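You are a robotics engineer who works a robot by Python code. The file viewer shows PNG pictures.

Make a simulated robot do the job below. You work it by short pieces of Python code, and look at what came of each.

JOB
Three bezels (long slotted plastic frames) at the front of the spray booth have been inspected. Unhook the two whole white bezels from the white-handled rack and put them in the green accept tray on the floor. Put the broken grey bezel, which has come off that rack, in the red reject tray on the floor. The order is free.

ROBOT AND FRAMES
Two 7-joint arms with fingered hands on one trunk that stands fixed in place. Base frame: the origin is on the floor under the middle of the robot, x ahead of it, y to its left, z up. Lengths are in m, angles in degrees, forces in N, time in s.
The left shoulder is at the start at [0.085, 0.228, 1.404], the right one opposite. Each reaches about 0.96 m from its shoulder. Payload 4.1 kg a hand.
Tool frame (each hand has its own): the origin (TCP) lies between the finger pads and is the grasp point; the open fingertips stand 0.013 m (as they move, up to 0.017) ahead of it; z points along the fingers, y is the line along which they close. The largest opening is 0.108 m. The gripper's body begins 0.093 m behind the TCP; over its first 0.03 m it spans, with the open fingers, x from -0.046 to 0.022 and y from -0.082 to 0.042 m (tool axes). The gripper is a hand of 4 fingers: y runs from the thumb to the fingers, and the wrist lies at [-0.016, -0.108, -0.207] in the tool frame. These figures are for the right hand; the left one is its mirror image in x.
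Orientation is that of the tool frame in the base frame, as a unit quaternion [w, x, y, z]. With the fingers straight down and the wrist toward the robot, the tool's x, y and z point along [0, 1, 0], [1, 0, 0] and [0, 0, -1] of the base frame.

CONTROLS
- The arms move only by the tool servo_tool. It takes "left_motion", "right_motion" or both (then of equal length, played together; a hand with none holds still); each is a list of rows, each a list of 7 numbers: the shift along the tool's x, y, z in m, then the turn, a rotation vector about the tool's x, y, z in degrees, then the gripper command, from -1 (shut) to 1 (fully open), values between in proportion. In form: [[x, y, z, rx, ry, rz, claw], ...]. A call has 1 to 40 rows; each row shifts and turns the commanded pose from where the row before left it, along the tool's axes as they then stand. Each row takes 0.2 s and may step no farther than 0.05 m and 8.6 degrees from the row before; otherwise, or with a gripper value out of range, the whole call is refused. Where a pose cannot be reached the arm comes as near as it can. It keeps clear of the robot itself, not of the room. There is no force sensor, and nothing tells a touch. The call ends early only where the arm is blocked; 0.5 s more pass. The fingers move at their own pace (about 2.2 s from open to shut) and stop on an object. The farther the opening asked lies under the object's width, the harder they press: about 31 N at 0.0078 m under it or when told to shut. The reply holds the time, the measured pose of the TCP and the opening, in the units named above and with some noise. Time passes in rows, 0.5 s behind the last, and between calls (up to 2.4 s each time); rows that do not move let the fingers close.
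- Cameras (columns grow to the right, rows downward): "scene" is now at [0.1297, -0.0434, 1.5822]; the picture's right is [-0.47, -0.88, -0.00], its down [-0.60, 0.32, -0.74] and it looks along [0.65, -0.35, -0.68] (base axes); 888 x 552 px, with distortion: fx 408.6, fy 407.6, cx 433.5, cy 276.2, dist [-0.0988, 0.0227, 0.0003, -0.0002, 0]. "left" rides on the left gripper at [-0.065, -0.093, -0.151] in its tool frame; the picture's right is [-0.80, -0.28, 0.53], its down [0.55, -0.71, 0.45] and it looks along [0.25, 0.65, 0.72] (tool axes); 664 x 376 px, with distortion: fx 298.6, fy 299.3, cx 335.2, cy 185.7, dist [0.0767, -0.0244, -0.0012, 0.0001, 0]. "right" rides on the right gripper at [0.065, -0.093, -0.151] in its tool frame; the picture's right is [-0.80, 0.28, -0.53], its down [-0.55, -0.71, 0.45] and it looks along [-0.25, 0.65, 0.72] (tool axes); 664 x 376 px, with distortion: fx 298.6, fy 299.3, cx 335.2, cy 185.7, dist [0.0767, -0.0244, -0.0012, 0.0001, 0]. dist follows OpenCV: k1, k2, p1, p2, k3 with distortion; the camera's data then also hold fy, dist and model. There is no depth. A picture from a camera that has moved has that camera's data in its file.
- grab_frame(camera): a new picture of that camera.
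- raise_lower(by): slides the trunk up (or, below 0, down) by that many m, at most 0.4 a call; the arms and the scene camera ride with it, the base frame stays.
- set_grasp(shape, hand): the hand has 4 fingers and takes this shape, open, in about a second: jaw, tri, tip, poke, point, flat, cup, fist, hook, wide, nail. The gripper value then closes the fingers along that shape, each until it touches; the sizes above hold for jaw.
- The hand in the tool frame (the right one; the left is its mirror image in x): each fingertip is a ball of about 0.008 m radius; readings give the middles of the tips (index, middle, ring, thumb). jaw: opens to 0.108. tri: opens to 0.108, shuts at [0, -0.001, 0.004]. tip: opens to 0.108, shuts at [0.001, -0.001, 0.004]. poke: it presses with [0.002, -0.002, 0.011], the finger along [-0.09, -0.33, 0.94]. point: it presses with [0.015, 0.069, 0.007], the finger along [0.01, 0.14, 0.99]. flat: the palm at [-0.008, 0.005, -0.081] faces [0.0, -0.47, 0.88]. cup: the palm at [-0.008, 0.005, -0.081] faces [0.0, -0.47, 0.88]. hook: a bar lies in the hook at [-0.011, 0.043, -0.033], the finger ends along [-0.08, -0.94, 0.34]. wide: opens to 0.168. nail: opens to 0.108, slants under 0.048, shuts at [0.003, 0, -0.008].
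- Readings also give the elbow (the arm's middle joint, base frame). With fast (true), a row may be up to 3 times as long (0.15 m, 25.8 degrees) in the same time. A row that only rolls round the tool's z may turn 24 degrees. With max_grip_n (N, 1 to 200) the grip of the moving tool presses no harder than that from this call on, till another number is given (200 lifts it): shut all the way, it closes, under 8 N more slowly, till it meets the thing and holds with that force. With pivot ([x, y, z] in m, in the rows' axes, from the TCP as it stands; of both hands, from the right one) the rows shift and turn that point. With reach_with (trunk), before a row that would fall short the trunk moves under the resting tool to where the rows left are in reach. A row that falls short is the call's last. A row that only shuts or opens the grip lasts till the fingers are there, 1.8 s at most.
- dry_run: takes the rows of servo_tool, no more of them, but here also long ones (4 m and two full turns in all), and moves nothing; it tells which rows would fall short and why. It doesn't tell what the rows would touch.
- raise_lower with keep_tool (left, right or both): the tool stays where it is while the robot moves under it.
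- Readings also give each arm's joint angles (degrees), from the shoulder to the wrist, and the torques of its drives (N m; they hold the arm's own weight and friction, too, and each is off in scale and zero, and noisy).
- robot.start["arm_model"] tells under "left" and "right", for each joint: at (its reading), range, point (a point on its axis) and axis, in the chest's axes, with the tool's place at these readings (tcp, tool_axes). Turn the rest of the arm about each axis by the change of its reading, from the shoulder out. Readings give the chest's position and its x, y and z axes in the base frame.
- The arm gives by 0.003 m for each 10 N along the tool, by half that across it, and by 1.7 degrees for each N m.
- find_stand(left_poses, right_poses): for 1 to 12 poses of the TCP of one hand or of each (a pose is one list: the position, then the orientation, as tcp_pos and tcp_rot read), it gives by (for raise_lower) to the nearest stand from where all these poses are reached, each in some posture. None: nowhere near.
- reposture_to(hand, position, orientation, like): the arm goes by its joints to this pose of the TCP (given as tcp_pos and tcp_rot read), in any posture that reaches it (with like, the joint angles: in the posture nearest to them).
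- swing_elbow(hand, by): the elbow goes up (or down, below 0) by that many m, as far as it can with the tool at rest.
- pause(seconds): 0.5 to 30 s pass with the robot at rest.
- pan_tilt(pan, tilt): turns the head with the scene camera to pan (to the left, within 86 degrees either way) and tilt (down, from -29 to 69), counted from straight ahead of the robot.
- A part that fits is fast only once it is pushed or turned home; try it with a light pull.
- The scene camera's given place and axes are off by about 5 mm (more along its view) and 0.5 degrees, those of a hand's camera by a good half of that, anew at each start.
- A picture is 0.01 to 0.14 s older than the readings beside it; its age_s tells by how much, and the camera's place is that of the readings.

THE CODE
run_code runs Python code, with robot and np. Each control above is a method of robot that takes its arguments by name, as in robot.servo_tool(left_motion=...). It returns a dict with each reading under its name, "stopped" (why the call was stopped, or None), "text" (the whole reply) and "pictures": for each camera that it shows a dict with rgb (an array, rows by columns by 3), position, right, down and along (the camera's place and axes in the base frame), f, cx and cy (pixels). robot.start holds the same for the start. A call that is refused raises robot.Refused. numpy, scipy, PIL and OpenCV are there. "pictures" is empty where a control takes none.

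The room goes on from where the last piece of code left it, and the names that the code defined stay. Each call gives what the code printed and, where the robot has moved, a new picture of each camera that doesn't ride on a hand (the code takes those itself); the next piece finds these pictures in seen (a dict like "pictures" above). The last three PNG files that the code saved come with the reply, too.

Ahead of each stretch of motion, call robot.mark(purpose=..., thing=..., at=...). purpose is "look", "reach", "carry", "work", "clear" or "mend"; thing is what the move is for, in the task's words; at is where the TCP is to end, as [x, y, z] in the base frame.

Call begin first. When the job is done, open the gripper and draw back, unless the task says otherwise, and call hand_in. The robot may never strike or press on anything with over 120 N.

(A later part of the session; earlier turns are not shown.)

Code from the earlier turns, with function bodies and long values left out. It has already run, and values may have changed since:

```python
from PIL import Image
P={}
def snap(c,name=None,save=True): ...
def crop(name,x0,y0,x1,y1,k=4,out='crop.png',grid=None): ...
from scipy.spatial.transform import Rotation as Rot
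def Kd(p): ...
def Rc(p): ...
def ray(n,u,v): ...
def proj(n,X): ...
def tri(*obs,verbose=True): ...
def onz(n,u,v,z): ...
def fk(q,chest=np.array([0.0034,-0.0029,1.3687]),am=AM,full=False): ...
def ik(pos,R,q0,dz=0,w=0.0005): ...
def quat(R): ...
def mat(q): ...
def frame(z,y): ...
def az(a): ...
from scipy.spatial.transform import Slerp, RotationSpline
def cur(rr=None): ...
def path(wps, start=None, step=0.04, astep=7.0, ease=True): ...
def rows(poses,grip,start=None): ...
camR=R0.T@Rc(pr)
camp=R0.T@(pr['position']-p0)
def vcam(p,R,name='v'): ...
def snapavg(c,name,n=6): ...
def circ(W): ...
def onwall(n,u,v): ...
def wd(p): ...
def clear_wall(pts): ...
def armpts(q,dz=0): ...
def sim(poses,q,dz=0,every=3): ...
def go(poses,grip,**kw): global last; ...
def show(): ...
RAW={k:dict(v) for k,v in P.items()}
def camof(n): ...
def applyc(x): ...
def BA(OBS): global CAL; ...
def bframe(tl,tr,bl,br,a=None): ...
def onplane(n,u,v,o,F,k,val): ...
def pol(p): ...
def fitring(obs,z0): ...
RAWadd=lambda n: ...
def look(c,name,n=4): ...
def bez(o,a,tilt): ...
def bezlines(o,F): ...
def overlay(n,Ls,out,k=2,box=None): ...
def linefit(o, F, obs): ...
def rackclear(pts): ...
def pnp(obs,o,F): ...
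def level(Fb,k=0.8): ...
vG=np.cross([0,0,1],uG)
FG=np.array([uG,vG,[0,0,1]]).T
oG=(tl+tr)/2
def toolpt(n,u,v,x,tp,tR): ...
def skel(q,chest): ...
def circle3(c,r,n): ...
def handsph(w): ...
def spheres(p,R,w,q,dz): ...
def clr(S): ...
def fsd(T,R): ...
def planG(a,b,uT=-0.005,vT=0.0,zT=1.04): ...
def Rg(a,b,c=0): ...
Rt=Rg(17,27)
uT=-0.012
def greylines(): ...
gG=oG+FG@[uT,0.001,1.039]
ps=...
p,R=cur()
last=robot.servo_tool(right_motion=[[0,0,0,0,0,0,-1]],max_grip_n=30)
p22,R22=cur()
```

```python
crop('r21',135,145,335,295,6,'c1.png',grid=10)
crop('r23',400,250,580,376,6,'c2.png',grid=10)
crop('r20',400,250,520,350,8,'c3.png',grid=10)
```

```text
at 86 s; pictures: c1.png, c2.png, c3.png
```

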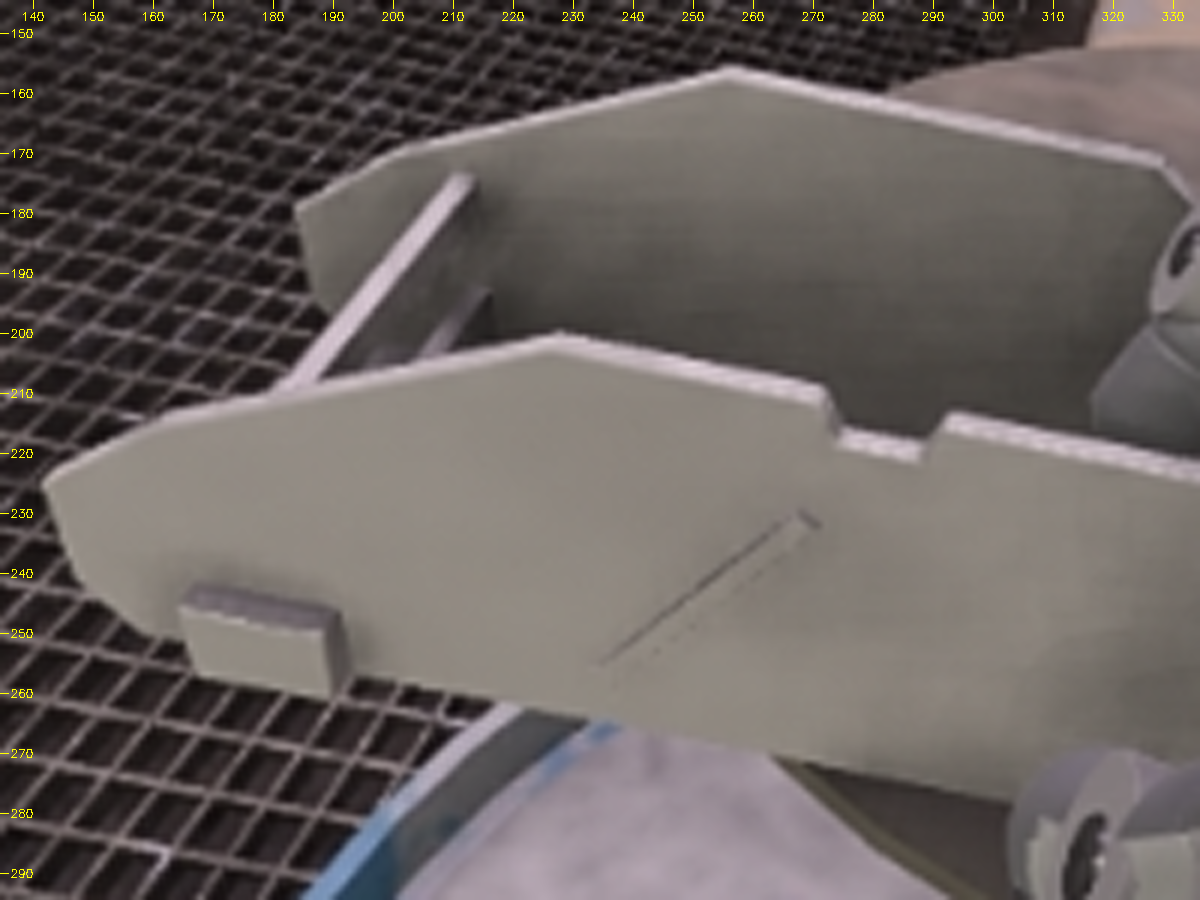

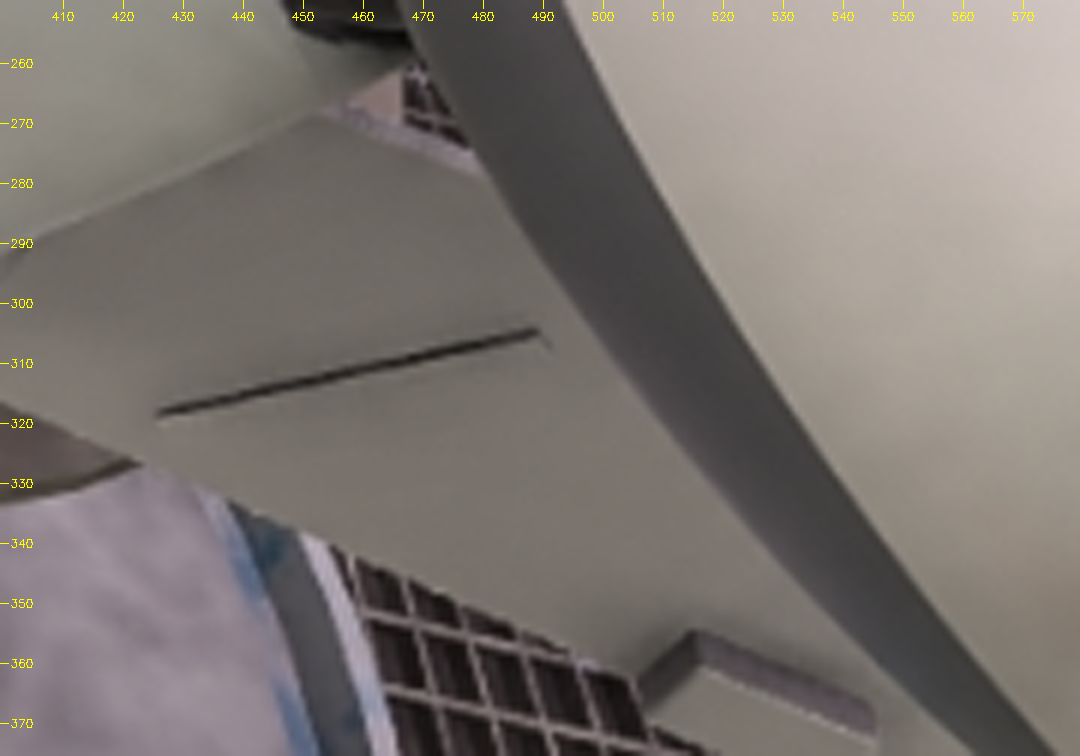

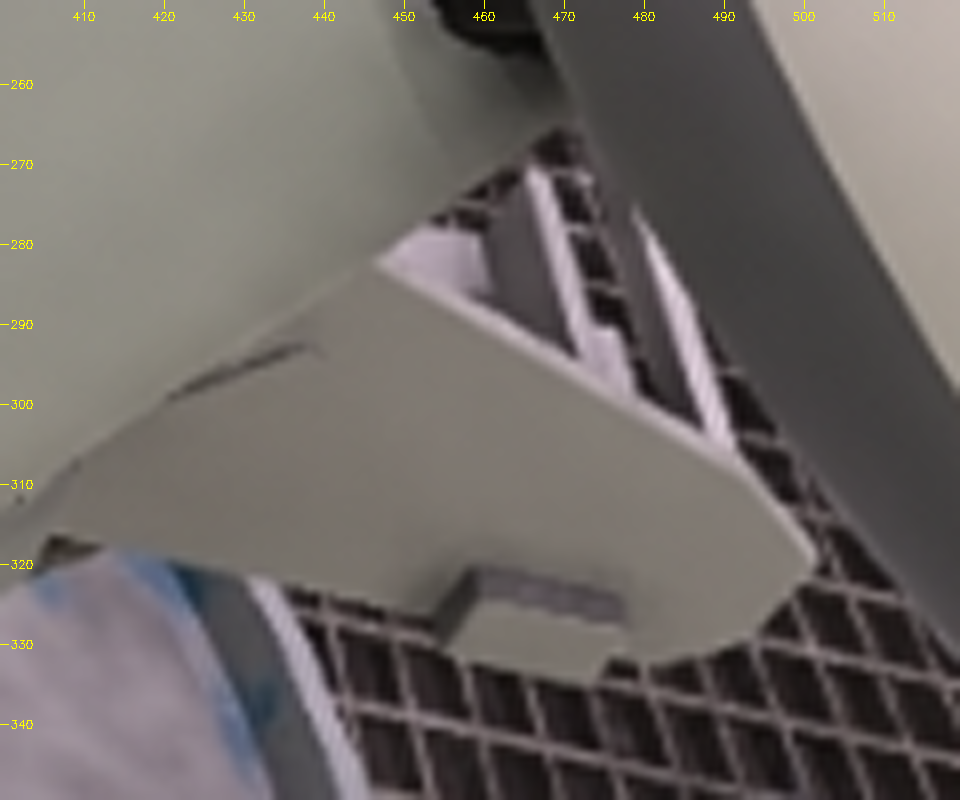

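```python
Z0=np.array([0,0,1.006])
cor=[('r21',142,225,0,168.3,198.5),('r21',227.5,203,0,238.5,187.5),('r21',274,219,0,279.7,209),('r21',288,221.7,0,291.7,213.7),('r21',189.5,260.5,-0.004,203.5,239),('r21',165,245,-0.004,184,221.5),
('r21',184,179.5,0.049,214.5,165.5),('r21',256.5,157.7,0.049,278,152.5),('r21',212,175,0.049,238,164),('r20',459.5,324.3,-0.004,516.5,361),('r20',477.5,327.5,-0.004,545.5,372),('r20',437.5,292.5,-0.001,489,304.5)]
obs=[('r23',c[4],c[5],onplane(c[0],c[1],c[2],oG,FG,1,c[3])-Z0) for c in cor]
p,R=cur()
oH,FH=pnp(obs,oG+Z0+[0,0,0.02],FG)
print(FG.T@(oH-oG),Rot.from_matrix(FG.T@FH).as_euler('xyz',degrees=True))
oT,FT=R.T@(oH-p),R.T@FH
GB=np.array([[u,v,z] for v in(-0.004,0.056) for u,z in [(-0.136,0),(-0.136,0.025),(-0.078,0.057),(0,0.057),(0.076,0.057),(0.136,0.025),(0.136,0),(0,0)]])
print('lowest',(oH+GB@FH.T)[:,2].min())
# red tray
for u,v in [(83.5,175),(141.5,212.3),(62,284.5)]: print(onz('r0',u,v,0.077))
A_=np.array([0.8902,0.2576,0]);B_=onz('l8',436.5,229,0.077)*[1,1,0];C_=np.array([0.4707,0.0003,0]);print(B_,(A_+C_)/2,np.linalg.norm(A_-B_),np.linalg.norm(C_-B_),np.degrees(np.arctan2(*(B_-C_)[1::-1])))
RCt=(A_+C_)/2;Fr=np.array([az(-5.2),az(84.8),[0,0,1]]).T
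def placeG(azu,c):
    F=np.array([az(azu),az(azu+90),[0,0,1]]).T;o=RCt+Fr@[c[0],c[1],0]+[0,0,0.003]-F@[0,0.025,0]
    Rr=F@FT.T;return o-Rr@oT,Rr,o,F
def trayclr(S):
    G=(S[:,:3]-RCt)@Fr;dx=0.195-np.abs(G[:,0]);dy=0.145-np.abs(G[:,1]);d=np.minimum(dx,dy)
    d=np.where(d>0,d,np.maximum(-d-0.01,0));return (np.hypot(d,np.maximum(G[:,2]-0.079,0))-S[:,3]).min()
for azu,c in [(-5,(-0.02,-0.03)),(-20,(-0.02,-0.02)),(-35,(-0.025,-0.01)),(-45,(-0.03,0)),(-140,(-0.03,0)),(-150,(-0.03,-0.01)),(-165,(-0.02,-0.03))]:
    T,Rr,o,F=placeG(azu,c)
    for dzz in(-0.66,-0.76,-0.85):
        q,e,ea=ik(T,Rr,np.array([40,20,-30,60,30,-60,0. if azu>-90 else 100]),dzz)
        print(azu,dzz,T.round(3),q.round(0),round(e,4),'bezel',trayclr(np.c_[o+GB@F.T,np.zeros(len(GB))]).round(3),'hand',trayclr(spheres(T,Rr,0.03,q,dzz)).round(3),fk(q,np.array([0.0034,-0.0029,1.3687+dzz]),full=True)[2][3].round(2))
```

```text
[-0.2  0.2  0.9  0.2 -0.6  0.5 -0.1  0.4 -0.7 -0.6 -0.1 -1.5  0.1  0.1  0.3 -0.1  0.3  0.4  0.5 -0.4  0.2 -0.2 -0.5  0.4]
[-0.0013 -0.0049  1.0274] [ -1.6126   1.2091 -12.2829]
lowest 1.0229622820178892
[0.8965 0.2586 0.077 ]
[ 0.8689 -0.0359  0.077 ]
[ 0.4716 -0.0073  0.077 ]
[ 0.8671 -0.0319  0.    ] [0.6804 0.129  0.    ] 0.29038001800488905 0.3976715913938586 -4.638226937259567
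-5 -0.66 [0.644 0.077 0.034] [ 49.  -3. -37.  21.  91. -56. -83.] 0.0682 bezel 0.039 hand 0.021 [ 0.37 -0.16  0.47]
-5 -0.76 [0.644 0.077 0.034] [ 56.  -1. -32.  21.  91. -68. -79.] 0.0376 bezel 0.039 hand 0.021 [ 0.4  -0.16  0.41]
-5 -0.85 [0.644 0.077 0.034] [ 62.  -0. -28.  21.  91. -78. -74.] 0.0169 bezel 0.039 hand 0.021 [ 0.42 -0.16  0.35]
-20 -0.66 [0.639 0.091 0.034] [ 47.  -4. -32.  21.  91. -49. -78.] 0.0537 bezel 0.036 hand 0.026 [ 0.36 -0.16  0.46]
-20 -0.76 [0.639 0.091 0.034] [ 54.  -2. -28.  21.  91. -61. -72.] 0.0206 bezel 0.036 hand 0.026 [ 0.39 -0.16  0.4 ]
-20 -0.85 [0.639 0.091 0.034] [ 55.  -3. -12.  30.  75. -75. -62.] 0.0 bezel 0.036 hand 0.026 [ 0.4  -0.16  0.31]
-35 -0.66 [0.631 0.108 0.034] [ 45.  -5. -27.  21.  91. -41. -73.] 0.037 bezel 0.038 hand 0.026 [ 0.35 -0.15  0.45]
-35 -0.76 [0.631 0.108 0.034] [ 51.  -4. -23.  21.  90. -54. -67.] 0.0012 bezel 0.038 hand 0.026 [ 0.38 -0.15  0.38]
-35 -0.85 [0.631 0.108 0.034] [ 38.   0. -21.  61.  68. -63. -37.] 0.0 bezel 0.038 hand 0.026 [ 0.33 -0.2   0.23]
-45 -0.66 [0.625 0.122 0.034] [ 43.  -7. -25.  21.  91. -35. -70.] 0.0262 bezel 0.034 hand 0.026 [ 0.34 -0.14  0.44]
-45 -0.76 [0.625 0.122 0.034] [ 36.  -5. -20.  48.  67. -48. -44.] 0.0 bezel 0.034 hand 0.026 [ 0.31 -0.17  0.31]
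-45 -0.85 [0.625 0.122 0.034] [ 32.   2. -28.  71.  60. -53. -21.] 0.0 bezel 0.034 hand 0.026 [ 0.3  -0.21  0.21]
-140 -0.66 [0.644 0.158 0.034] [  48.  -20. -143.   20.   33.  -52.  169.] 0.0412 bezel 0.027 hand 0.03 [ 0.29 -0.07  0.44]
-140 -0.76 [0.644 0.158 0.034] [  55.  -20. -125.   28.   26.  -69.  162.] 0.0017 bezel 0.027 hand 0.03 [ 0.31 -0.05  0.37]
-140 -0.85 [0.644 0.158 0.034] [ 42. -13. -74.  48. -21. -83. 136.] 0.0 bezel 0.027 hand 0.03 [ 0.31 -0.1   0.24]
-150 -0.66 [0.647 0.149 0.034] [  49.  -20. -137.   21.   35.  -57.  169.] 0.049 bezel 0.031 hand 0.032 [ 0.29 -0.06  0.44]
-150 -0.76 [0.647 0.149 0.034] [  56.  -20. -123.   29.   32.  -73.  165.] 0.0117 bezel 0.031 hand 0.032 [ 0.32 -0.05  0.38]
-150 -0.85 [0.647 0.149 0.034] [ 46. -18. -74.  39. -16. -87. 143.] 0.0 bezel 0.031 hand 0.026 [ 0.3  -0.06  0.26]
-165 -0.66 [0.663 0.128 0.034] [  50.  -20. -130.   20.   41.  -62.  169.] 0.0617 bezel 0.037 hand 0.048 [ 0.3  -0.06  0.45]
-165 -0.76 [0.663 0.128 0.034] [  59.  -20. -123.   29.   42.  -77.  169.] 0.026 bezel 0.037 hand 0.048 [ 0.33 -0.04  0.39]
-165 -0.85 [0.663 0.128 0.034] [  67.  -20. -115.   34.   44.  -89.  166.] 0.004 bezel 0.037 hand 0.025 [ 0.35 -0.03  0.34]
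at 86 s; pictures: none, as the robot has not moved
```

```python
Tg,Rr,oP,FP=placeG(-46,(-0.033,-0.002))
s=Slerp([0,1],Rot.from_matrix([R,Rr]))
ps=path([(p-vG*0.07+[0,0,0.005],R),(np.array([0.74,-0.385,1.06]),s(0.12).as_matrix()),(np.array([0.645,-0.16,0.96]),s(0.55).as_matrix()),(Tg*[1,1,0]+[0,0,0.74],Rr)],step=0.036,astep=5.5)
ps=[(p-vG*0.008+[0,0,0.001],R)]+ps
shelf=np.array([[0.956,-0.163,z] for z in(0.72,0.8,0.89)]+[[0.853,-0.247,z] for z in(0.72,0.8,0.89)]+[[0.905,-0.205,z] for z in(0.72,0.8,0.89)])
q=np.array(last['right_joint angles']);dz=last['chest position'][2]-1.3687
for a,b in ps:
    q,e,ea=ik(a,b,q,dz,w=0.002);S=spheres(a,b,0.0,q,dz);B=a+(oT+GB@FT.T)@b.T
    print(a.round(3),q.round(0),round(e,4),clr(S),'bez',clr(np.c_[B,np.zeros(len(B))])[[0,2]],np.round(clear_wall(B)[0],3),np.linalg.norm(B[:,None]-shelf[None],axis=2).min().round(3),'tilt',np.degrees(np.arccos((b@FT)[2,2])).round(1))
print(robot.dry_run(right_motion=rows(ps,-1))['text'])
for zz in(0.2,Tg[2]):
    q,e,ea=ik(Tg*[1,1,0]+[0,0,zz],Rr,q,-0.8,w=0.002);print(q.round(0),e,fk(q,np.array([0.0034,-0.0029,1.3687-0.8]),full=True)[2][3])
print(robot.find_stand(right_poses=[[*map(float,Tg),*quat(Rr)]])['text'])
```

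```text
[ 0.894 -0.547  1.06 ] [ 65.  47. -23.  53.  24. -62.  67.] 0.0 [0.058 0.051 0.035] bez [0.029 0.021] 0.192 0.305 tilt 2.0
[ 0.888 -0.541  1.061] [ 63.  47. -22.  57.  23. -64.  68.] 0.0 [0.068 0.056 0.035] bez [0.038 0.022] 0.186 0.297 tilt 2.0
[ 0.863 -0.516  1.064] [ 59.  49. -21.  69.  22. -71.  72.] 0.0 [0.103 0.078 0.043] bez [0.073 0.024] 0.167 0.27 tilt 2.0
[ 0.838 -0.491  1.064] [ 55.  49. -19.  79.  22. -76.  74.] 0.0 [0.137 0.096 0.065] bez [0.108 0.028] 0.152 0.24 tilt 2.0
[ 0.813 -0.467  1.064] [ 51.  50. -18.  87.  23. -79.  74.] 0.0 [0.171 0.106 0.094] bez [0.142 0.054] 0.143 0.211 tilt 2.0
[ 0.788 -0.442  1.063] [ 48.  51. -16.  95.  24. -83.  75.] 0.0 [0.205 0.116 0.125] bez [0.176 0.085] 0.138 0.185 tilt 1.9
[ 0.764 -0.417  1.062] [ 46.  51. -15. 102.  24. -85.  76.] 0.0 [0.237 0.13  0.157] bez [0.211 0.119] 0.137 0.166 tilt 1.9
[ 0.742 -0.389  1.06 ] [ 44.  51. -15. 109.  25. -88.  77.] 0.0 [0.267 0.149 0.189] bez [0.245 0.152] 0.135 0.153 tilt 1.8
[ 0.726 -0.362  1.057] [ 42.  51. -14. 113.  28. -88.  76.] 0.0 [0.291 0.168 0.216] bez [0.273 0.182] 0.131 0.148 tilt 1.8
[ 0.711 -0.335  1.05 ] [ 40.  50. -14. 117.  30. -87.  74.] 0.0 [0.314 0.192 0.239] bez [0.293 0.202] 0.124 0.134 tilt 1.7
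[ 0.696 -0.307  1.04 ] [ 39.  50. -14. 121.  32. -85.  73.] 0.0 [0.338 0.218 0.261] bez [0.309 0.214] 0.114 0.131 tilt 1.6
[ 0.683 -0.279  1.027] [ 37.  49. -15. 124.  33. -84.  71.] 0.0 [0.362 0.244 0.28 ] bez [0.322 0.227] 0.104 0.14 tilt 1.5
[ 0.671 -0.251  1.012] [ 36.  48. -16. 126.  34. -81.  69.] 0.0 [0.386 0.27  0.299] bez [0.336 0.241] 0.095 0.16 tilt 1.4
[ 0.66  -0.223  0.997] [ 34.  47. -18. 127.  35. -79.  67.] 0.0 [0.41  0.298 0.32 ] bez [0.352 0.257] 0.09 0.16 tilt 1.3
[ 0.652 -0.195  0.98 ] [ 34.  45. -20. 128.  36. -76.  64.] 0.0 [0.434 0.325 0.341] bez [0.369 0.274] 0.091 0.162 tilt 1.2
[ 0.646 -0.167  0.964] [ 33.  44. -22. 127.  37. -73.  61.] 0.0 [0.457 0.352 0.362] bez [0.388 0.292] 0.097 0.171 tilt 1.0
[ 0.642 -0.138  0.947] [ 33.  42. -25. 126.  38. -70.  58.] 0.0 [0.48  0.365 0.385] bez [0.41  0.314] 0.109 0.157 tilt 0.9
[ 0.638 -0.108  0.929] [ 34.  40. -27. 125.  39. -67.  55.] 0.0 [0.504 0.38  0.409] bez [0.435 0.339] 0.127 0.143 tilt 0.8
[ 0.634 -0.079  0.909] [ 34.  38. -30. 123.  40. -64.  51.] 0.0 [0.525 0.396 0.431] bez [0.461 0.366] 0.147 0.139 tilt 0.7
[ 0.631 -0.051  0.889] [ 34.  36. -33. 120.  41. -61.  47.] 0.0 [0.532 0.413 0.437] bez [0.489 0.394] 0.168 0.145 tilt 0.6
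[ 0.628 -0.023  0.868] [ 35.  33. -36. 117.  42. -58.  43.] 0.0 [0.54  0.432 0.444] bez [0.519 0.423] 0.19 0.163 tilt 0.5
[0.626 0.004 0.846] [ 36.  31. -39. 114.  44. -55.  39.] 0.0 [0.548 0.451 0.453] bez [0.549 0.453] 0.213 0.182 tilt 0.4
[0.624 0.031 0.823] [ 37.  29. -42. 110.  47. -52.  34.] 0.0 [0.558 0.472 0.462] bez [0.574 0.478] 0.236 0.207 tilt 0.3
[0.623 0.057 0.8  ] [ 38.  27. -44. 105.  51. -49.  28.] 0.0 [0.568 0.495 0.473] bez [0.599 0.504] 0.26 0.229 tilt 0.2
[0.622 0.083 0.776] [ 40.  24. -47. 100.  55. -46.  22.] 0.0 [0.579 0.518 0.484] bez [0.626 0.53 ] 0.284 0.255 tilt 0.1
[0.621 0.109 0.752] [ 42.  22. -49.  94.  60. -44.  15.] 0.0 [0.592 0.543 0.496] bez [0.653 0.557] 0.305 0.275 tilt 0.0
[0.621 0.121 0.74 ] [ 43.  20. -50.  91.  63. -43.  11.] 0.0 [0.595 0.556 0.499] bez [0.667 0.571] 0.315 0.285 tilt 0.0
every row is in reach
right fingertips at the last pose, as now bent (base frame): [[0.619, 0.131, 0.742], [0.63, 0.122, 0.734], [0.645, 0.109, 0.728], [0.617, 0.118, 0.737]]
[ 43.  20. -50.  91.  63. -43.  11.] 1.6089576476306507e-07 [ 0.3631 -0.3129  0.3212]
[ 38.  10. -49.  64.  78. -34. -21.] 3.568050409867477e-05 [ 0.3346 -0.2541  0.2839]
by: -0.6
at 86 s; pictures: scene
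```

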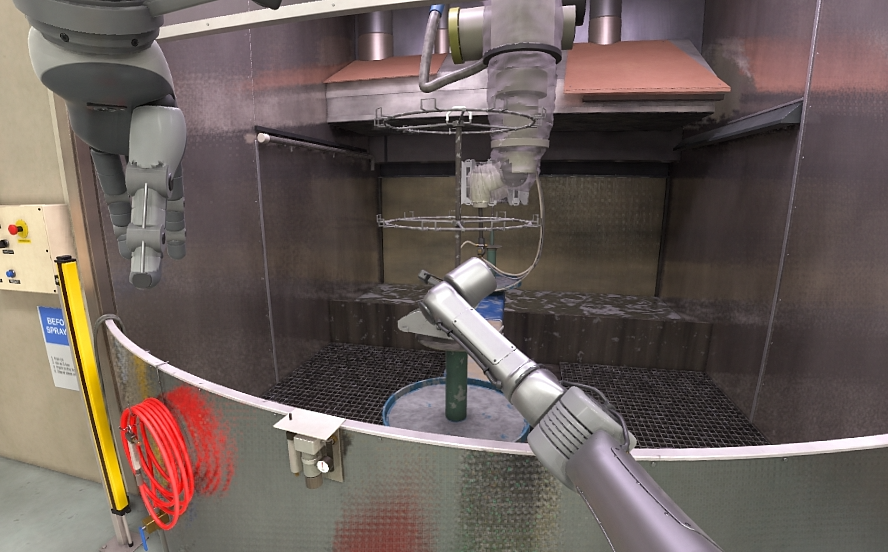

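```python
robot.mark(purpose='carry',thing='broken grey bezel to the red reject tray',at=[float(x) for x in Tg])
go(ps,-1)
print(last['right_fingertips'])
look('right','r24')
def gl(o,F):
    prof=[(-0.13,0),(-0.1336,0.023),(-0.078,0.057),(0.076,0.057),(0.1336,0.025),(0.13,0),(-0.13,0)]
    far=[(-0.13,0),(-0.1336,0.023),(-0.078,0.057),(-0.028,0.057),(0.013,0.004),(0.13,0.004)]
    return [[o+F@[u,0,z] for u,z in prof],[o+F@[u,0.05,z] for u,z in far]]
p,R=cur()
overlay('r24',gl(p+R@oT,R@FT),'c1.png')
```

```text
time_s 92.9
right_tcp_pos [0.6218, 0.1252, 0.7412]
right_tcp_rot [-0.164, 0.31, 0.913, 0.21]
right_gripper_width 0.0001
right_joint angles [43.7, 20.7, -50.8, 92.3, 61.5, -42.8, 13.7]
right_joint torques [21.88, 2.1, 7.98, 7.78, -1.03, 1.15, 0.05]
right_elbow [0.363, -0.3151, 0.8602]
chest position [0.0047, 0.0013, 1.1076]
trunk travel left (down, up) [-0.615, 0.325]
err [0.0005 0.0041 0.0012] 0.35
[[0.0081, 0.0054, 0.004], [-0.0096, 0.0032, 0.0038], [-0.0278, 0.0012, -0.0006], [0.0015, -0.008, 0.0022]]
at 93 s; pictures: scene, c1.png
```

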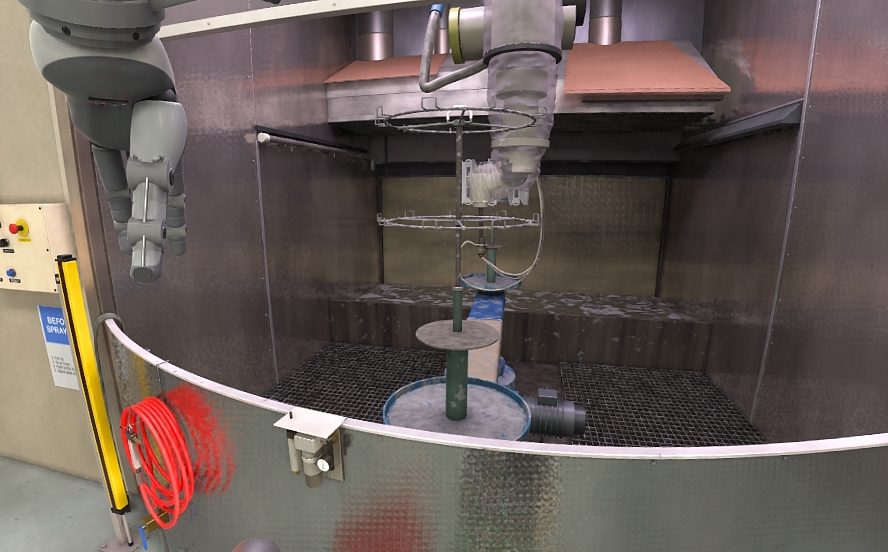

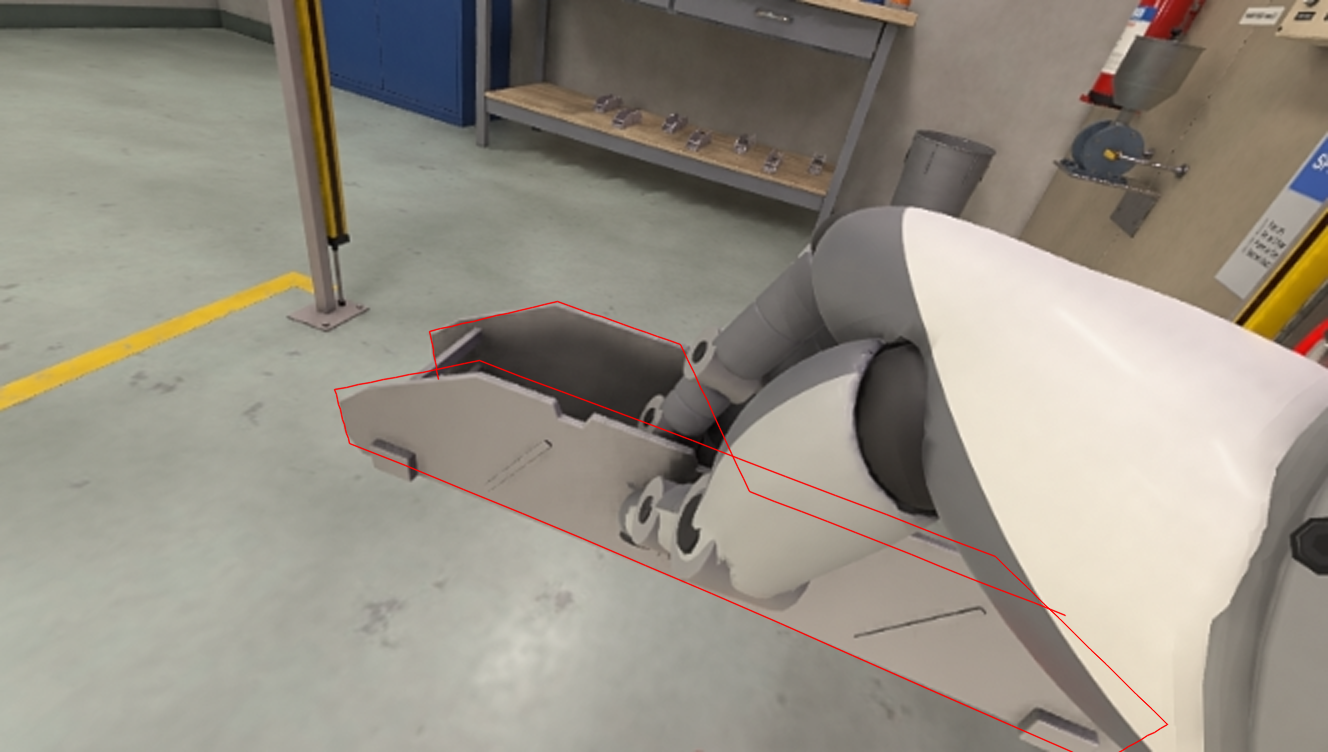

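```python
last=robot.raise_lower(by=-0.4);print(last['stopped']);show()
assert last['stopped'] is None
last=robot.raise_lower(by=-0.16);print(last['stopped']);show()
look('right','r25');look('left','l25')
p,R=cur()
tray=[[RCt+Fr@[a*0.2,b*0.145,0.077] for a,b in[(1,1),(1,-1),(-1,-1),(-1,1),(1,1)]]]
overlay('r25',gl(p+R@oT,R@FT)+gl(oP,FP)+tray,'c1.png')
overlay('l25',gl(p+R@oT,R@FT)+gl(oP,FP)+tray,'c2.png',4,(330,150,664,376))
ps=path([(Tg+[0,0,0.03],Rr)],step=0.035)+[(Tg+[0,0,z],Rr) for z in (0.016,0.007,0.002)]
print(robot.dry_run(right_motion=rows(ps,-1))['text'])
```

```text
None
time_s 98.5
right_tcp_pos [0.6226, 0.1246, 0.3424]
right_tcp_rot [-0.164, 0.31, 0.913, 0.21]
right_gripper_width 0.0001
right_joint angles [44.2, 21.0, -51.8, 91.6, 62.3, -41.7, 13.5]
right_joint torques [21.73, 1.52, 8.06, 7.22, -1.0, 1.22, 0.05]
right_elbow [0.3658, -0.3156, 0.4682]
chest position [0.0022, -0.001, 0.7101]
trunk travel left (down, up) [-0.215, 0.725]
None
time_s 101.0
right_tcp_pos [0.6221, 0.1236, 0.183]
right_tcp_rot [-0.164, 0.31, 0.913, 0.21]
right_gripper_width 0.0001
right_joint angles [44.2, 21.0, -51.7, 91.5, 62.3, -41.7, 13.4]
right_joint torques [21.79, 1.36, 7.93, 6.94, -0.92, 1.25, -0.04]
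right_elbow [0.3687, -0.3179, 0.3058]
chest position [0.0012, 0.0006, 0.5512]
trunk travel left (down, up) [-0.055, 0.885]
every row is in reach
right fingertips at the last pose, as now bent (base frame): [[0.616, 0.131, 0.037], [0.631, 0.121, 0.028], [0.643, 0.11, 0.025], [0.615, 0.117, 0.032]]
at 101 s; pictures: scene, c1.png, c2.png
```

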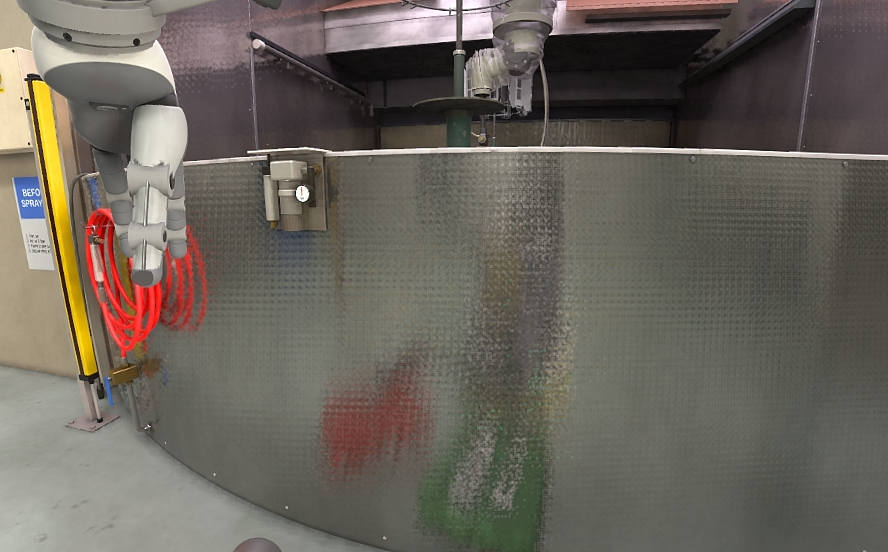

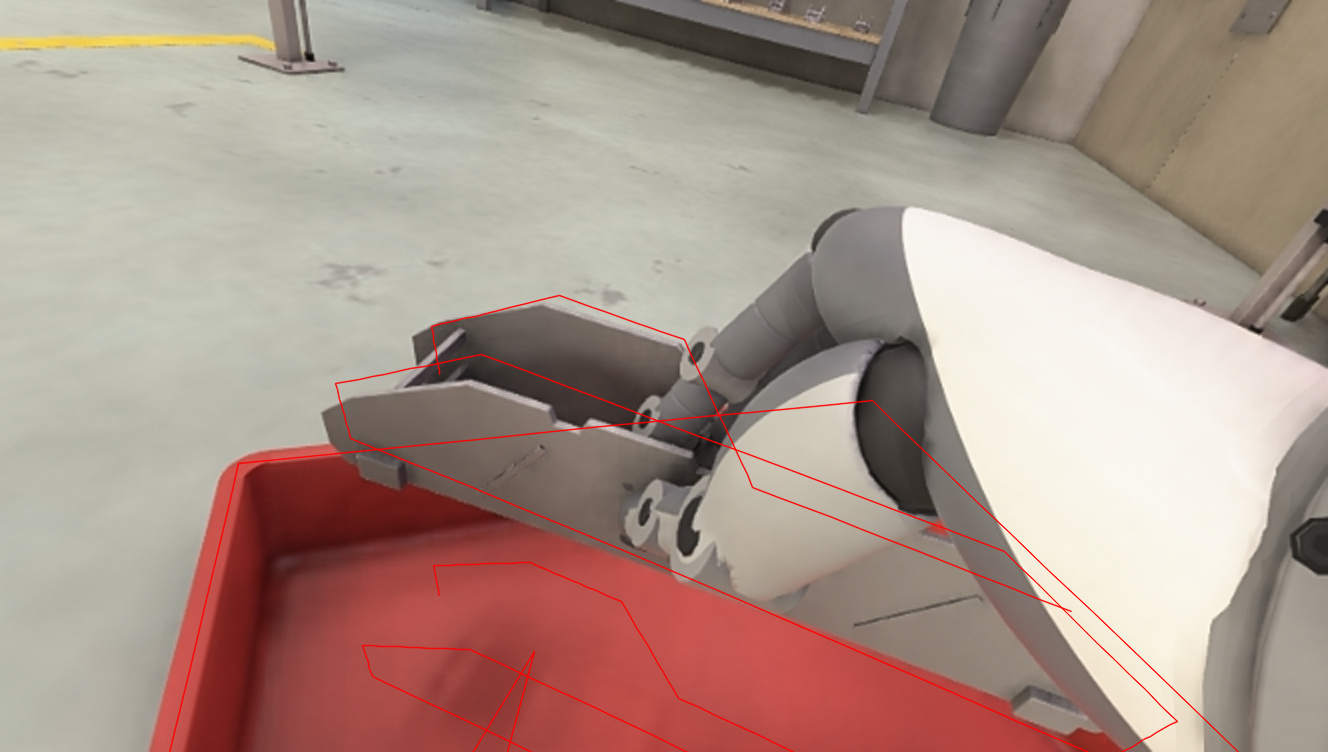

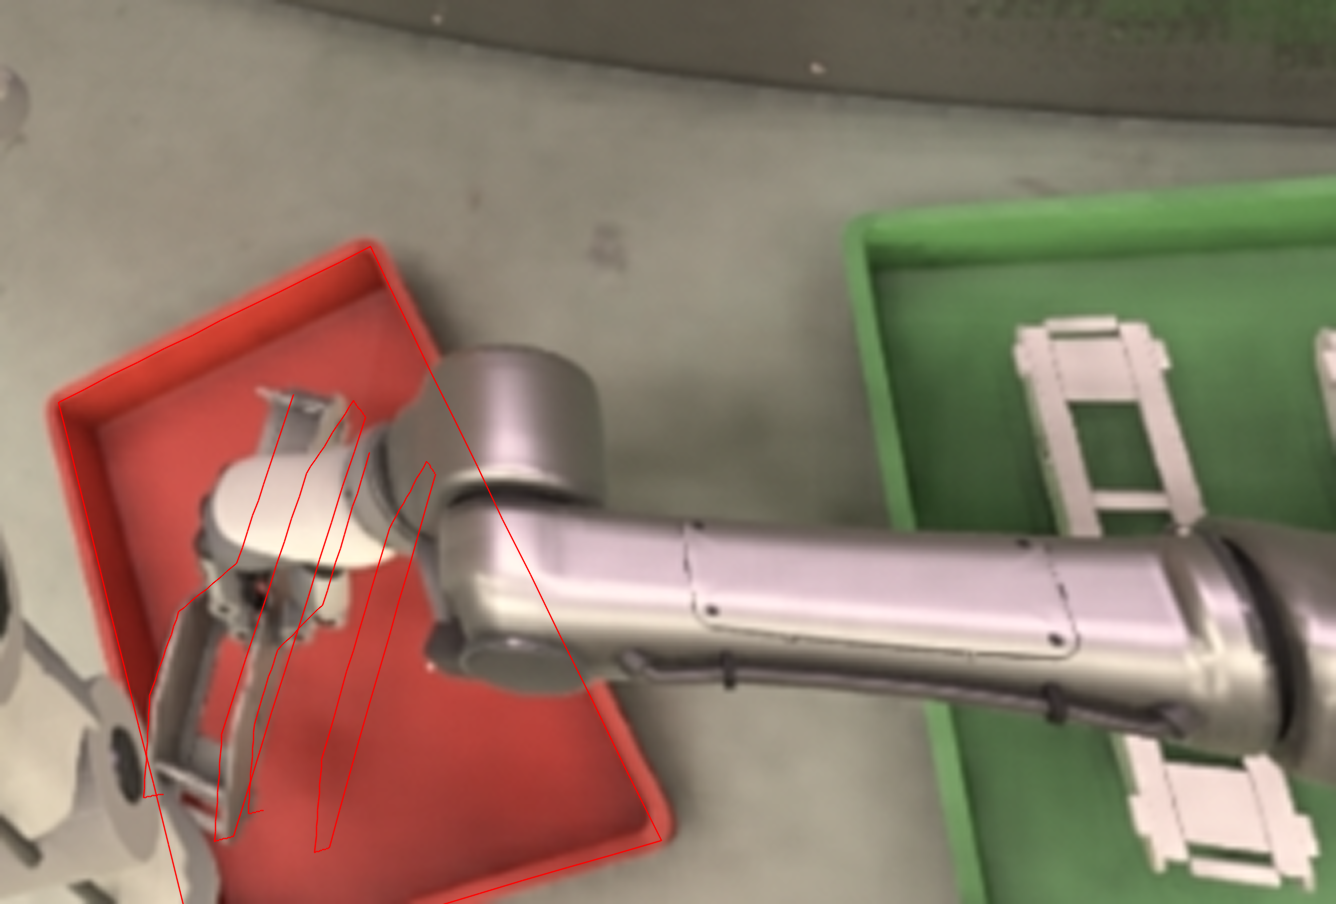

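```python
crop('r25',150,140,350,290,6,'c1.png',grid=10)
crop('r25',400,250,580,376,6,'c2.png',grid=10)
print(last['right_fingertips'])
```

```text
[[0.0094, 0.0041, 0.0041], [-0.011, 0.0027, 0.0042], [-0.028, 0.001, -0.0005], [0.0014, -0.0097, 0.0016]]
at 101 s; pictures: c1.png, c2.png
```

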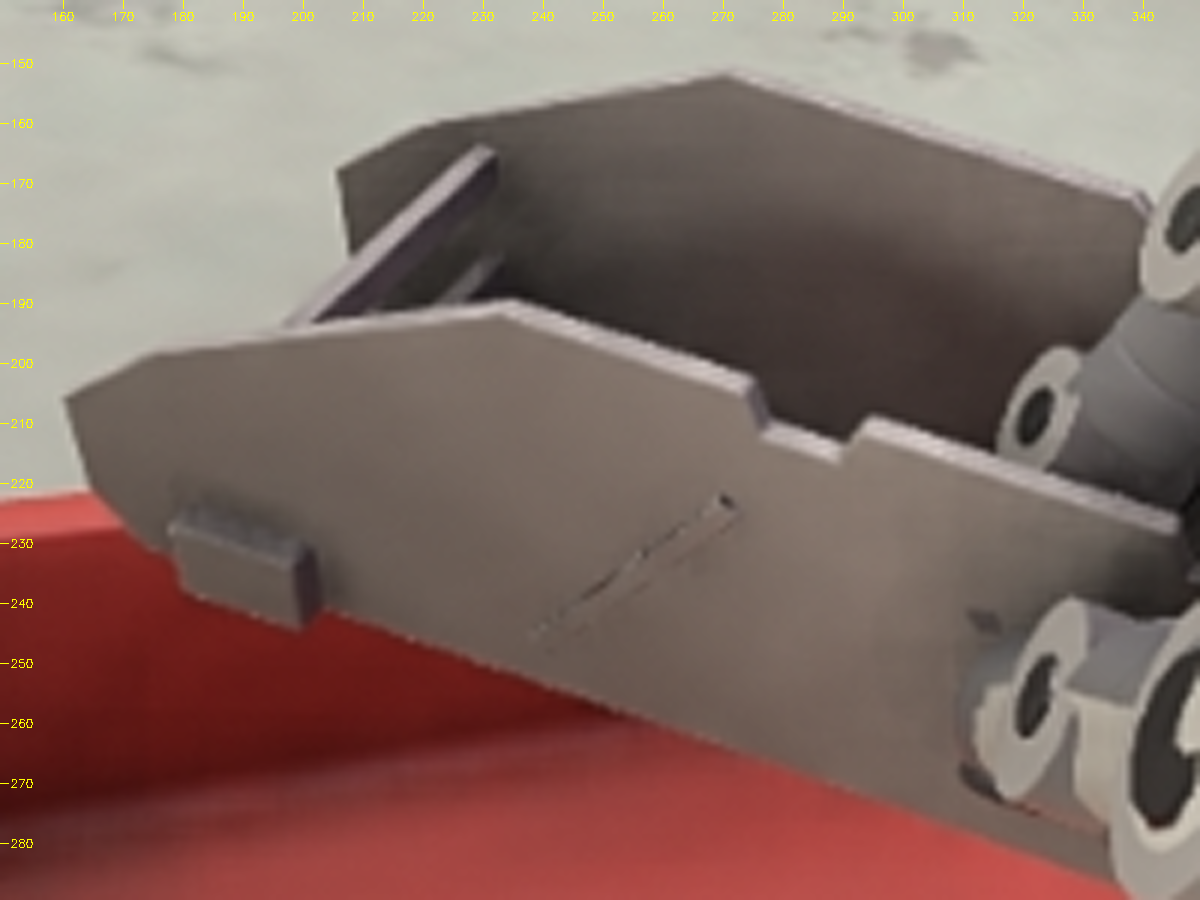

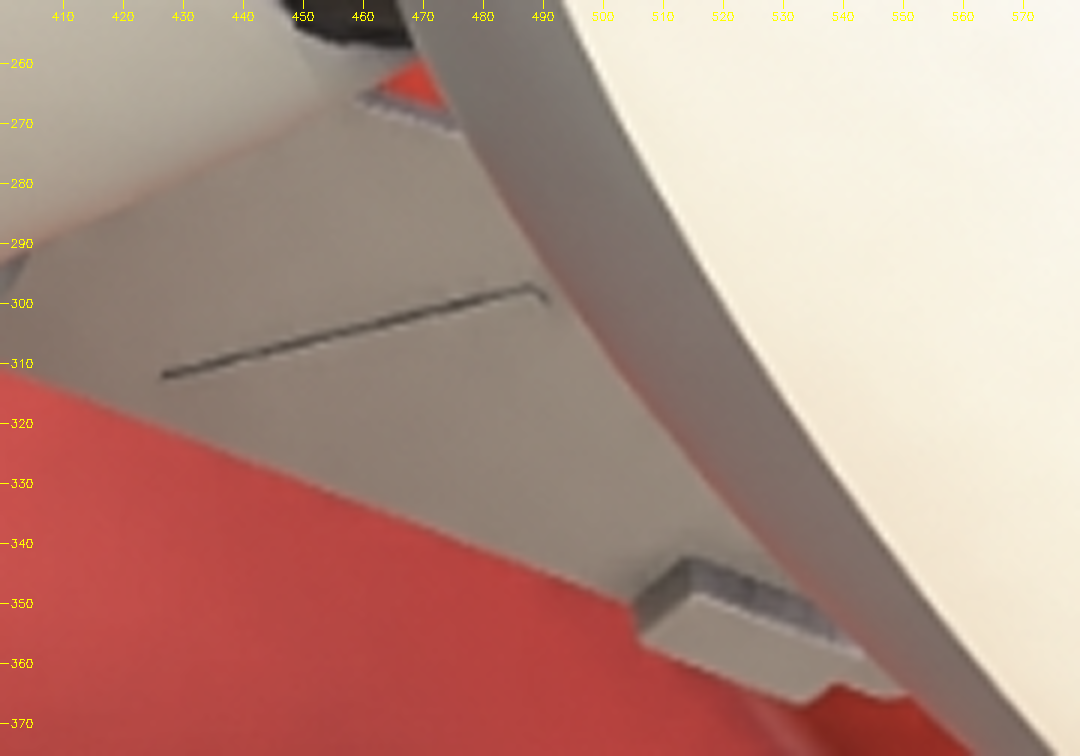

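```python
new=[(160.3,206),(233.5,192.3),(276.7,212.5),(289,216.8),(199.5,244.3),(178,227.5),(205.7,168.3),(270.5,153),(230.7,165.5),(515,348.3),None,(487.7,297.3)]
obs=[('r25',w[0],w[1],onplane(c[0],c[1],c[2],oG,FG,1,c[3])-Z0) for c,w in zip(cor,new) if w]
cp=P['r25'];Rh=Rc(RAW['r25'])@camR.T;ph=np.array(RAW['r25']['position'])-Rh@camp
print(ph-p)
oH,FH=pnp(obs,p+R@oT,R@FT)
print(Rot.from_matrix((R@FT).T@FH).as_euler('xyz',degrees=True),oH-(ph+Rh@oT))
oT,FT=Rh.T@(oH-ph),Rh.T@FH
azu=np.degrees(np.arctan2(FH[1,0],FH[0,0]));print(azu)
Tg,Rr,oP,FP=placeG(azu,(-0.033,-0.002));print(Tg)
ps=path([(Tg+[0,0,0.03],Rr)],step=0.035)+[(Tg+[0,0,z],Rr) for z in (0.016,0.007,0.002)]
q=np.array(last['right_joint angles']);dz=last['chest position'][2]-1.3687
for a,b in ps:
    q,e,ea=ik(a,b,q,dz,w=0.002);B=a+(oT+GB@FT.T)@b.T
    print(a.round(3),q.round(0),trayclr(np.c_[B,np.zeros(len(B))]).round(3),trayclr(spheres(a,b,0.03,q,dz)).round(3),B[:,2].min().round(4))
d=robot.dry_run(right_motion=rows(ps,-1));print(d['text'])
```

```text
[ 0.0003 -0.0001 -0.0011]
[-0.1 -0.2  0.6  0.4 -0.7  0.4 -0.   0.3 -0.6 -0.1  0.2 -0.8  0.1 -0.2  0.6 -0.1 -0.3  0.6  0.5 -0.3 -0.3 -0.1]
[ 2.079  -0.5586  3.2674] [ 0.0012 -0.0011 -0.0014]
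-43.04444084095203
[0.6222 0.1219 0.0359]
[0.622 0.123 0.168] [ 44.  20. -52.  89.  64. -40.  11.] 0.067 0.127 0.134
[0.622 0.123 0.139] [ 43.  19. -53.  85.  66. -38.   7.] 0.046 0.105 0.1051
[0.622 0.123 0.11 ] [ 42.  18. -54.  81.  68. -37.   3.] 0.037 0.084 0.0763
[0.622 0.122 0.081] [ 42.  16. -55.  77.  71. -35.  -2.] 0.037 0.067 0.0474
[0.622 0.122 0.066] [ 42.  15. -55.  74.  73. -34.  -5.] 0.037 0.06 0.033
[0.622 0.122 0.052] [ 42.  14. -55.  71.  75. -34.  -8.] 0.037 0.046 0.019
[0.622 0.122 0.043] [ 41.  14. -55.  69.  77. -33. -10.] 0.037 0.037 0.01
[0.622 0.122 0.038] [ 41.  13. -55.  68.  78. -33. -12.] 0.037 0.032 0.005
every row is in reach
right fingertips at the last pose, as now bent (base frame): [[0.617, 0.132, 0.039], [0.632, 0.121, 0.03], [0.644, 0.111, 0.026], [0.615, 0.118, 0.034]]
at 101 s; pictures: scene
```

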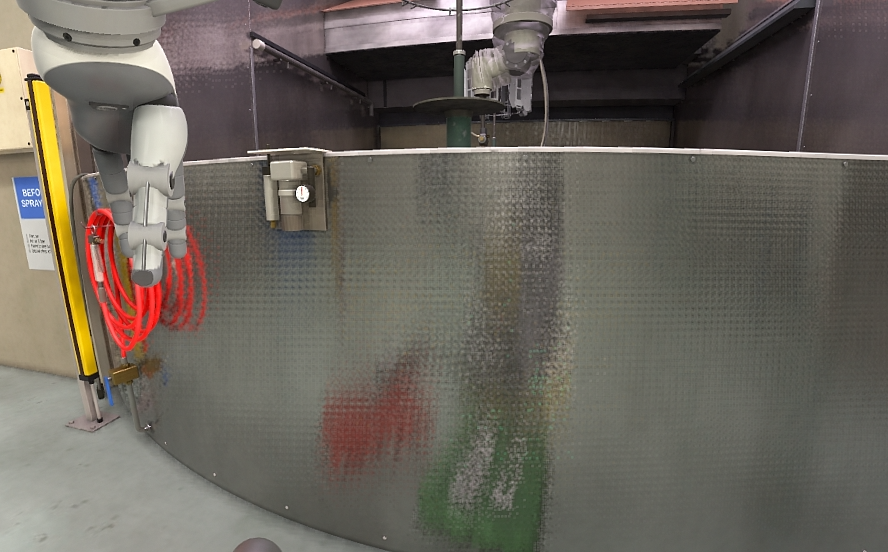

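```python
ps[-1]=(Tg+[0,0,0.001],Rr)
go(ps,-1)
look('right','r26');look('left','l26')
p,R=cur()
overlay('r26',gl(p+R@oT,R@FT),'c1.png')
crop('l26',330,190,560,376,5,'c2.png')
```

```text
time_s 103.1
right_tcp_pos [0.6218, 0.1243, 0.0387]
right_tcp_rot [-0.176, 0.312, 0.912, 0.201]
right_gripper_width 0.0001
right_joint angles [41.5, 13.6, -55.0, 69.4, 77.3, -32.6, -11.4]
right_joint torques [19.56, 2.25, 4.5, 5.47, -1.18, 0.27, -0.17]
right_elbow [0.3509, -0.2746, 0.2811]
chest position [0.0008, 0.0007, 0.5513]
trunk travel left (down, up) [-0.055, 0.885]
err [-0.0004  0.0024  0.0018] 0.46
at 103 s; pictures: scene, c1.png, c2.png
```

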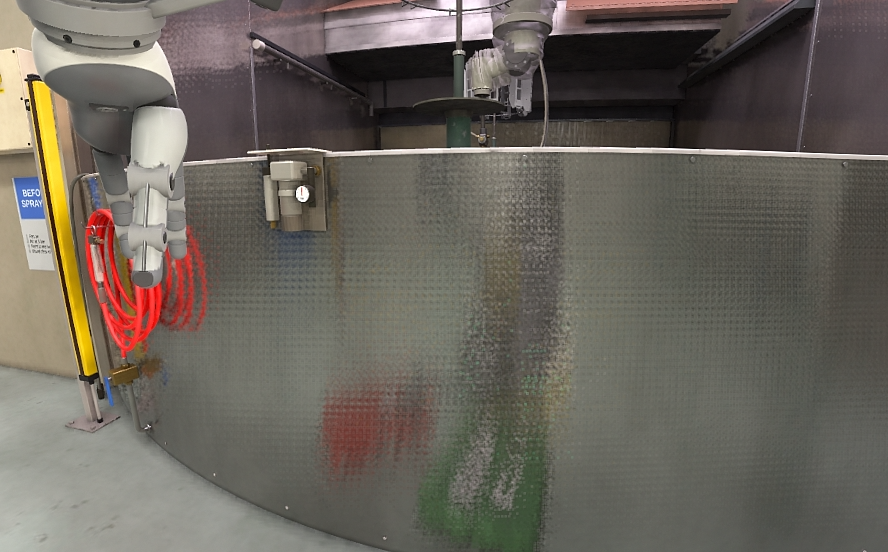

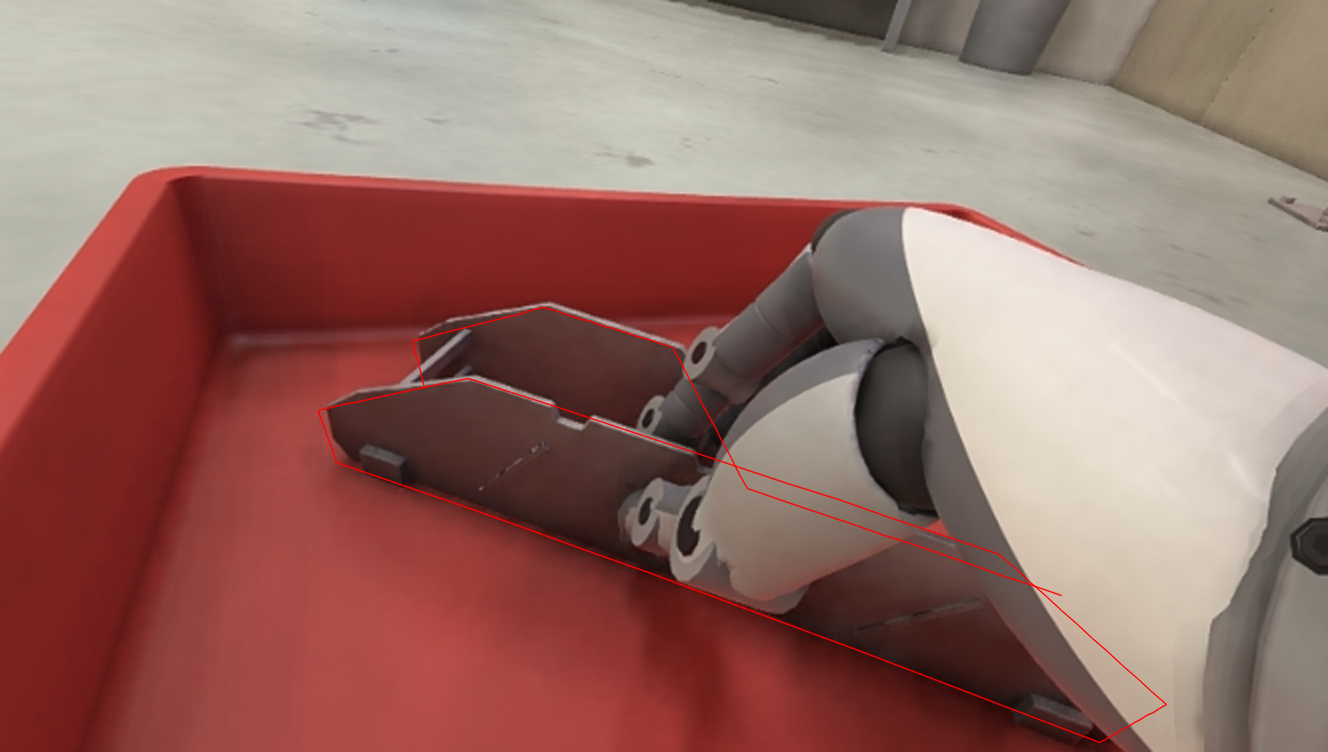

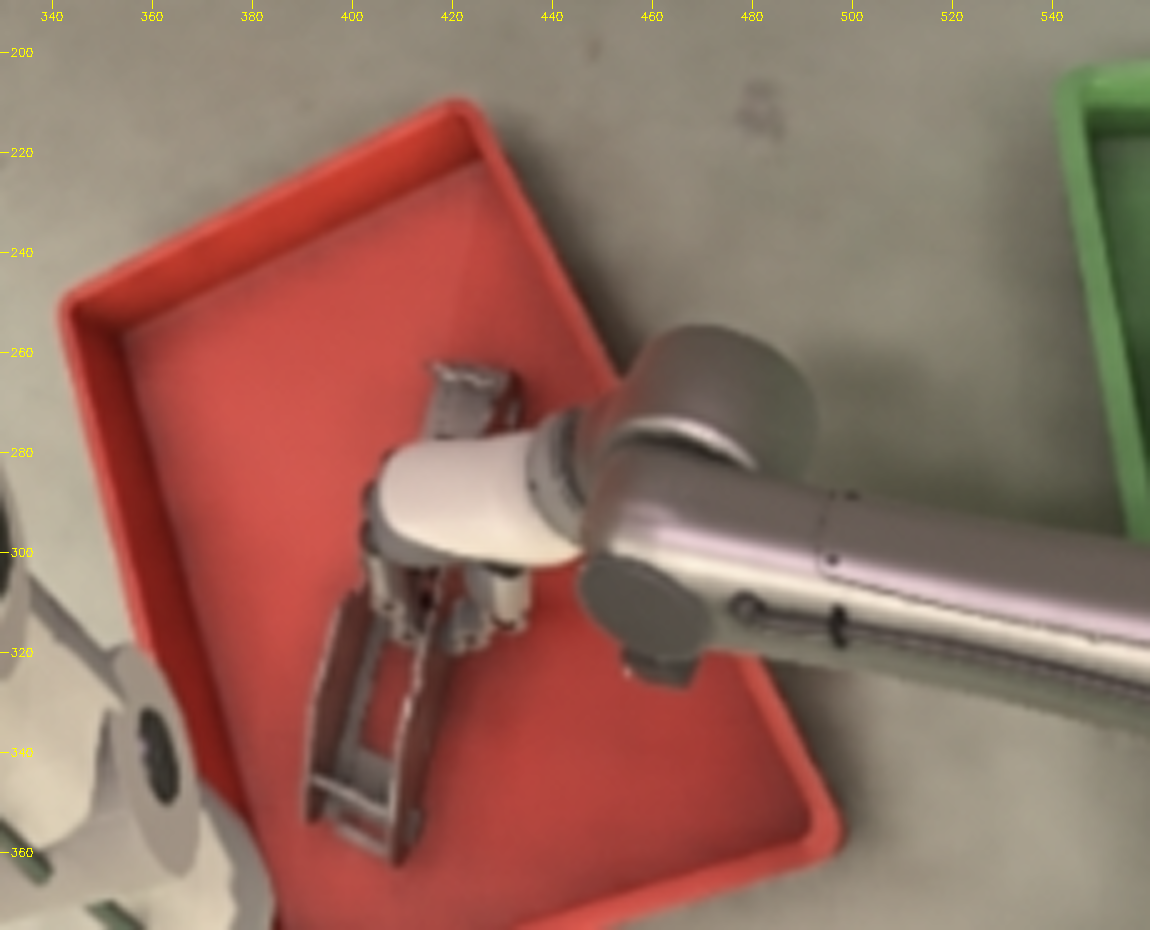

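```python
p,R=cur()
end=p+np.array([-0.05,-0.06,0.24])
robot.mark(purpose='clear',thing='broken grey bezel in the red reject tray',at=[float(x) for x in end])
up=[(p,R),(p+[0,0,0.012],R),(p+[0,0,0.035],R),(p+[0,0,0.065],R)]
ps=path([(p+[-0.005,-0.005,0.11],R),(end,R)],start=up[-1],step=0.035,ease=False)
g=[-0.41]*4+[1]*len(ps)
d=robot.dry_run(right_motion=rows(up+ps,g));print(d['text'])
assert 'every row is in reach' in d['text']
go(up+ps,g)
look('right','r27');look('left','l27')
Image.fromarray(P['r27']['rgb']).resize((1328,752),Image.BICUBIC).save('c1.png')
Image.fromarray(P['l27']['rgb']).resize((1328,752),Image.BICUBIC).save('c2.png')
```

```text
every row is in reach
right fingertips at the last pose, as now bent (base frame): [[0.569, 0.073, 0.278], [0.581, 0.062, 0.269], [0.594, 0.051, 0.265], [0.565, 0.059, 0.273]]
time_s 107.0
right_tcp_pos [0.5723, 0.0608, 0.2752]
right_tcp_rot [-0.175, 0.312, 0.912, 0.201]
right_gripper_width 0.1036
right_joint angles [42.7, 32.3, -45.9, 113.1, 62.3, -52.2, 25.8]
right_joint torques [20.85, 4.17, 8.24, 5.73, -1.04, 1.11, -0.04]
right_elbow [0.3593, -0.3858, 0.3306]
chest position [0.001, 0.0005, 0.5512]
trunk travel left (down, up) [-0.055, 0.885]
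err [ 0.0005 -0.0035 -0.0035] 0.11
at 107 s; pictures: scene, c1.png, c2.png
```

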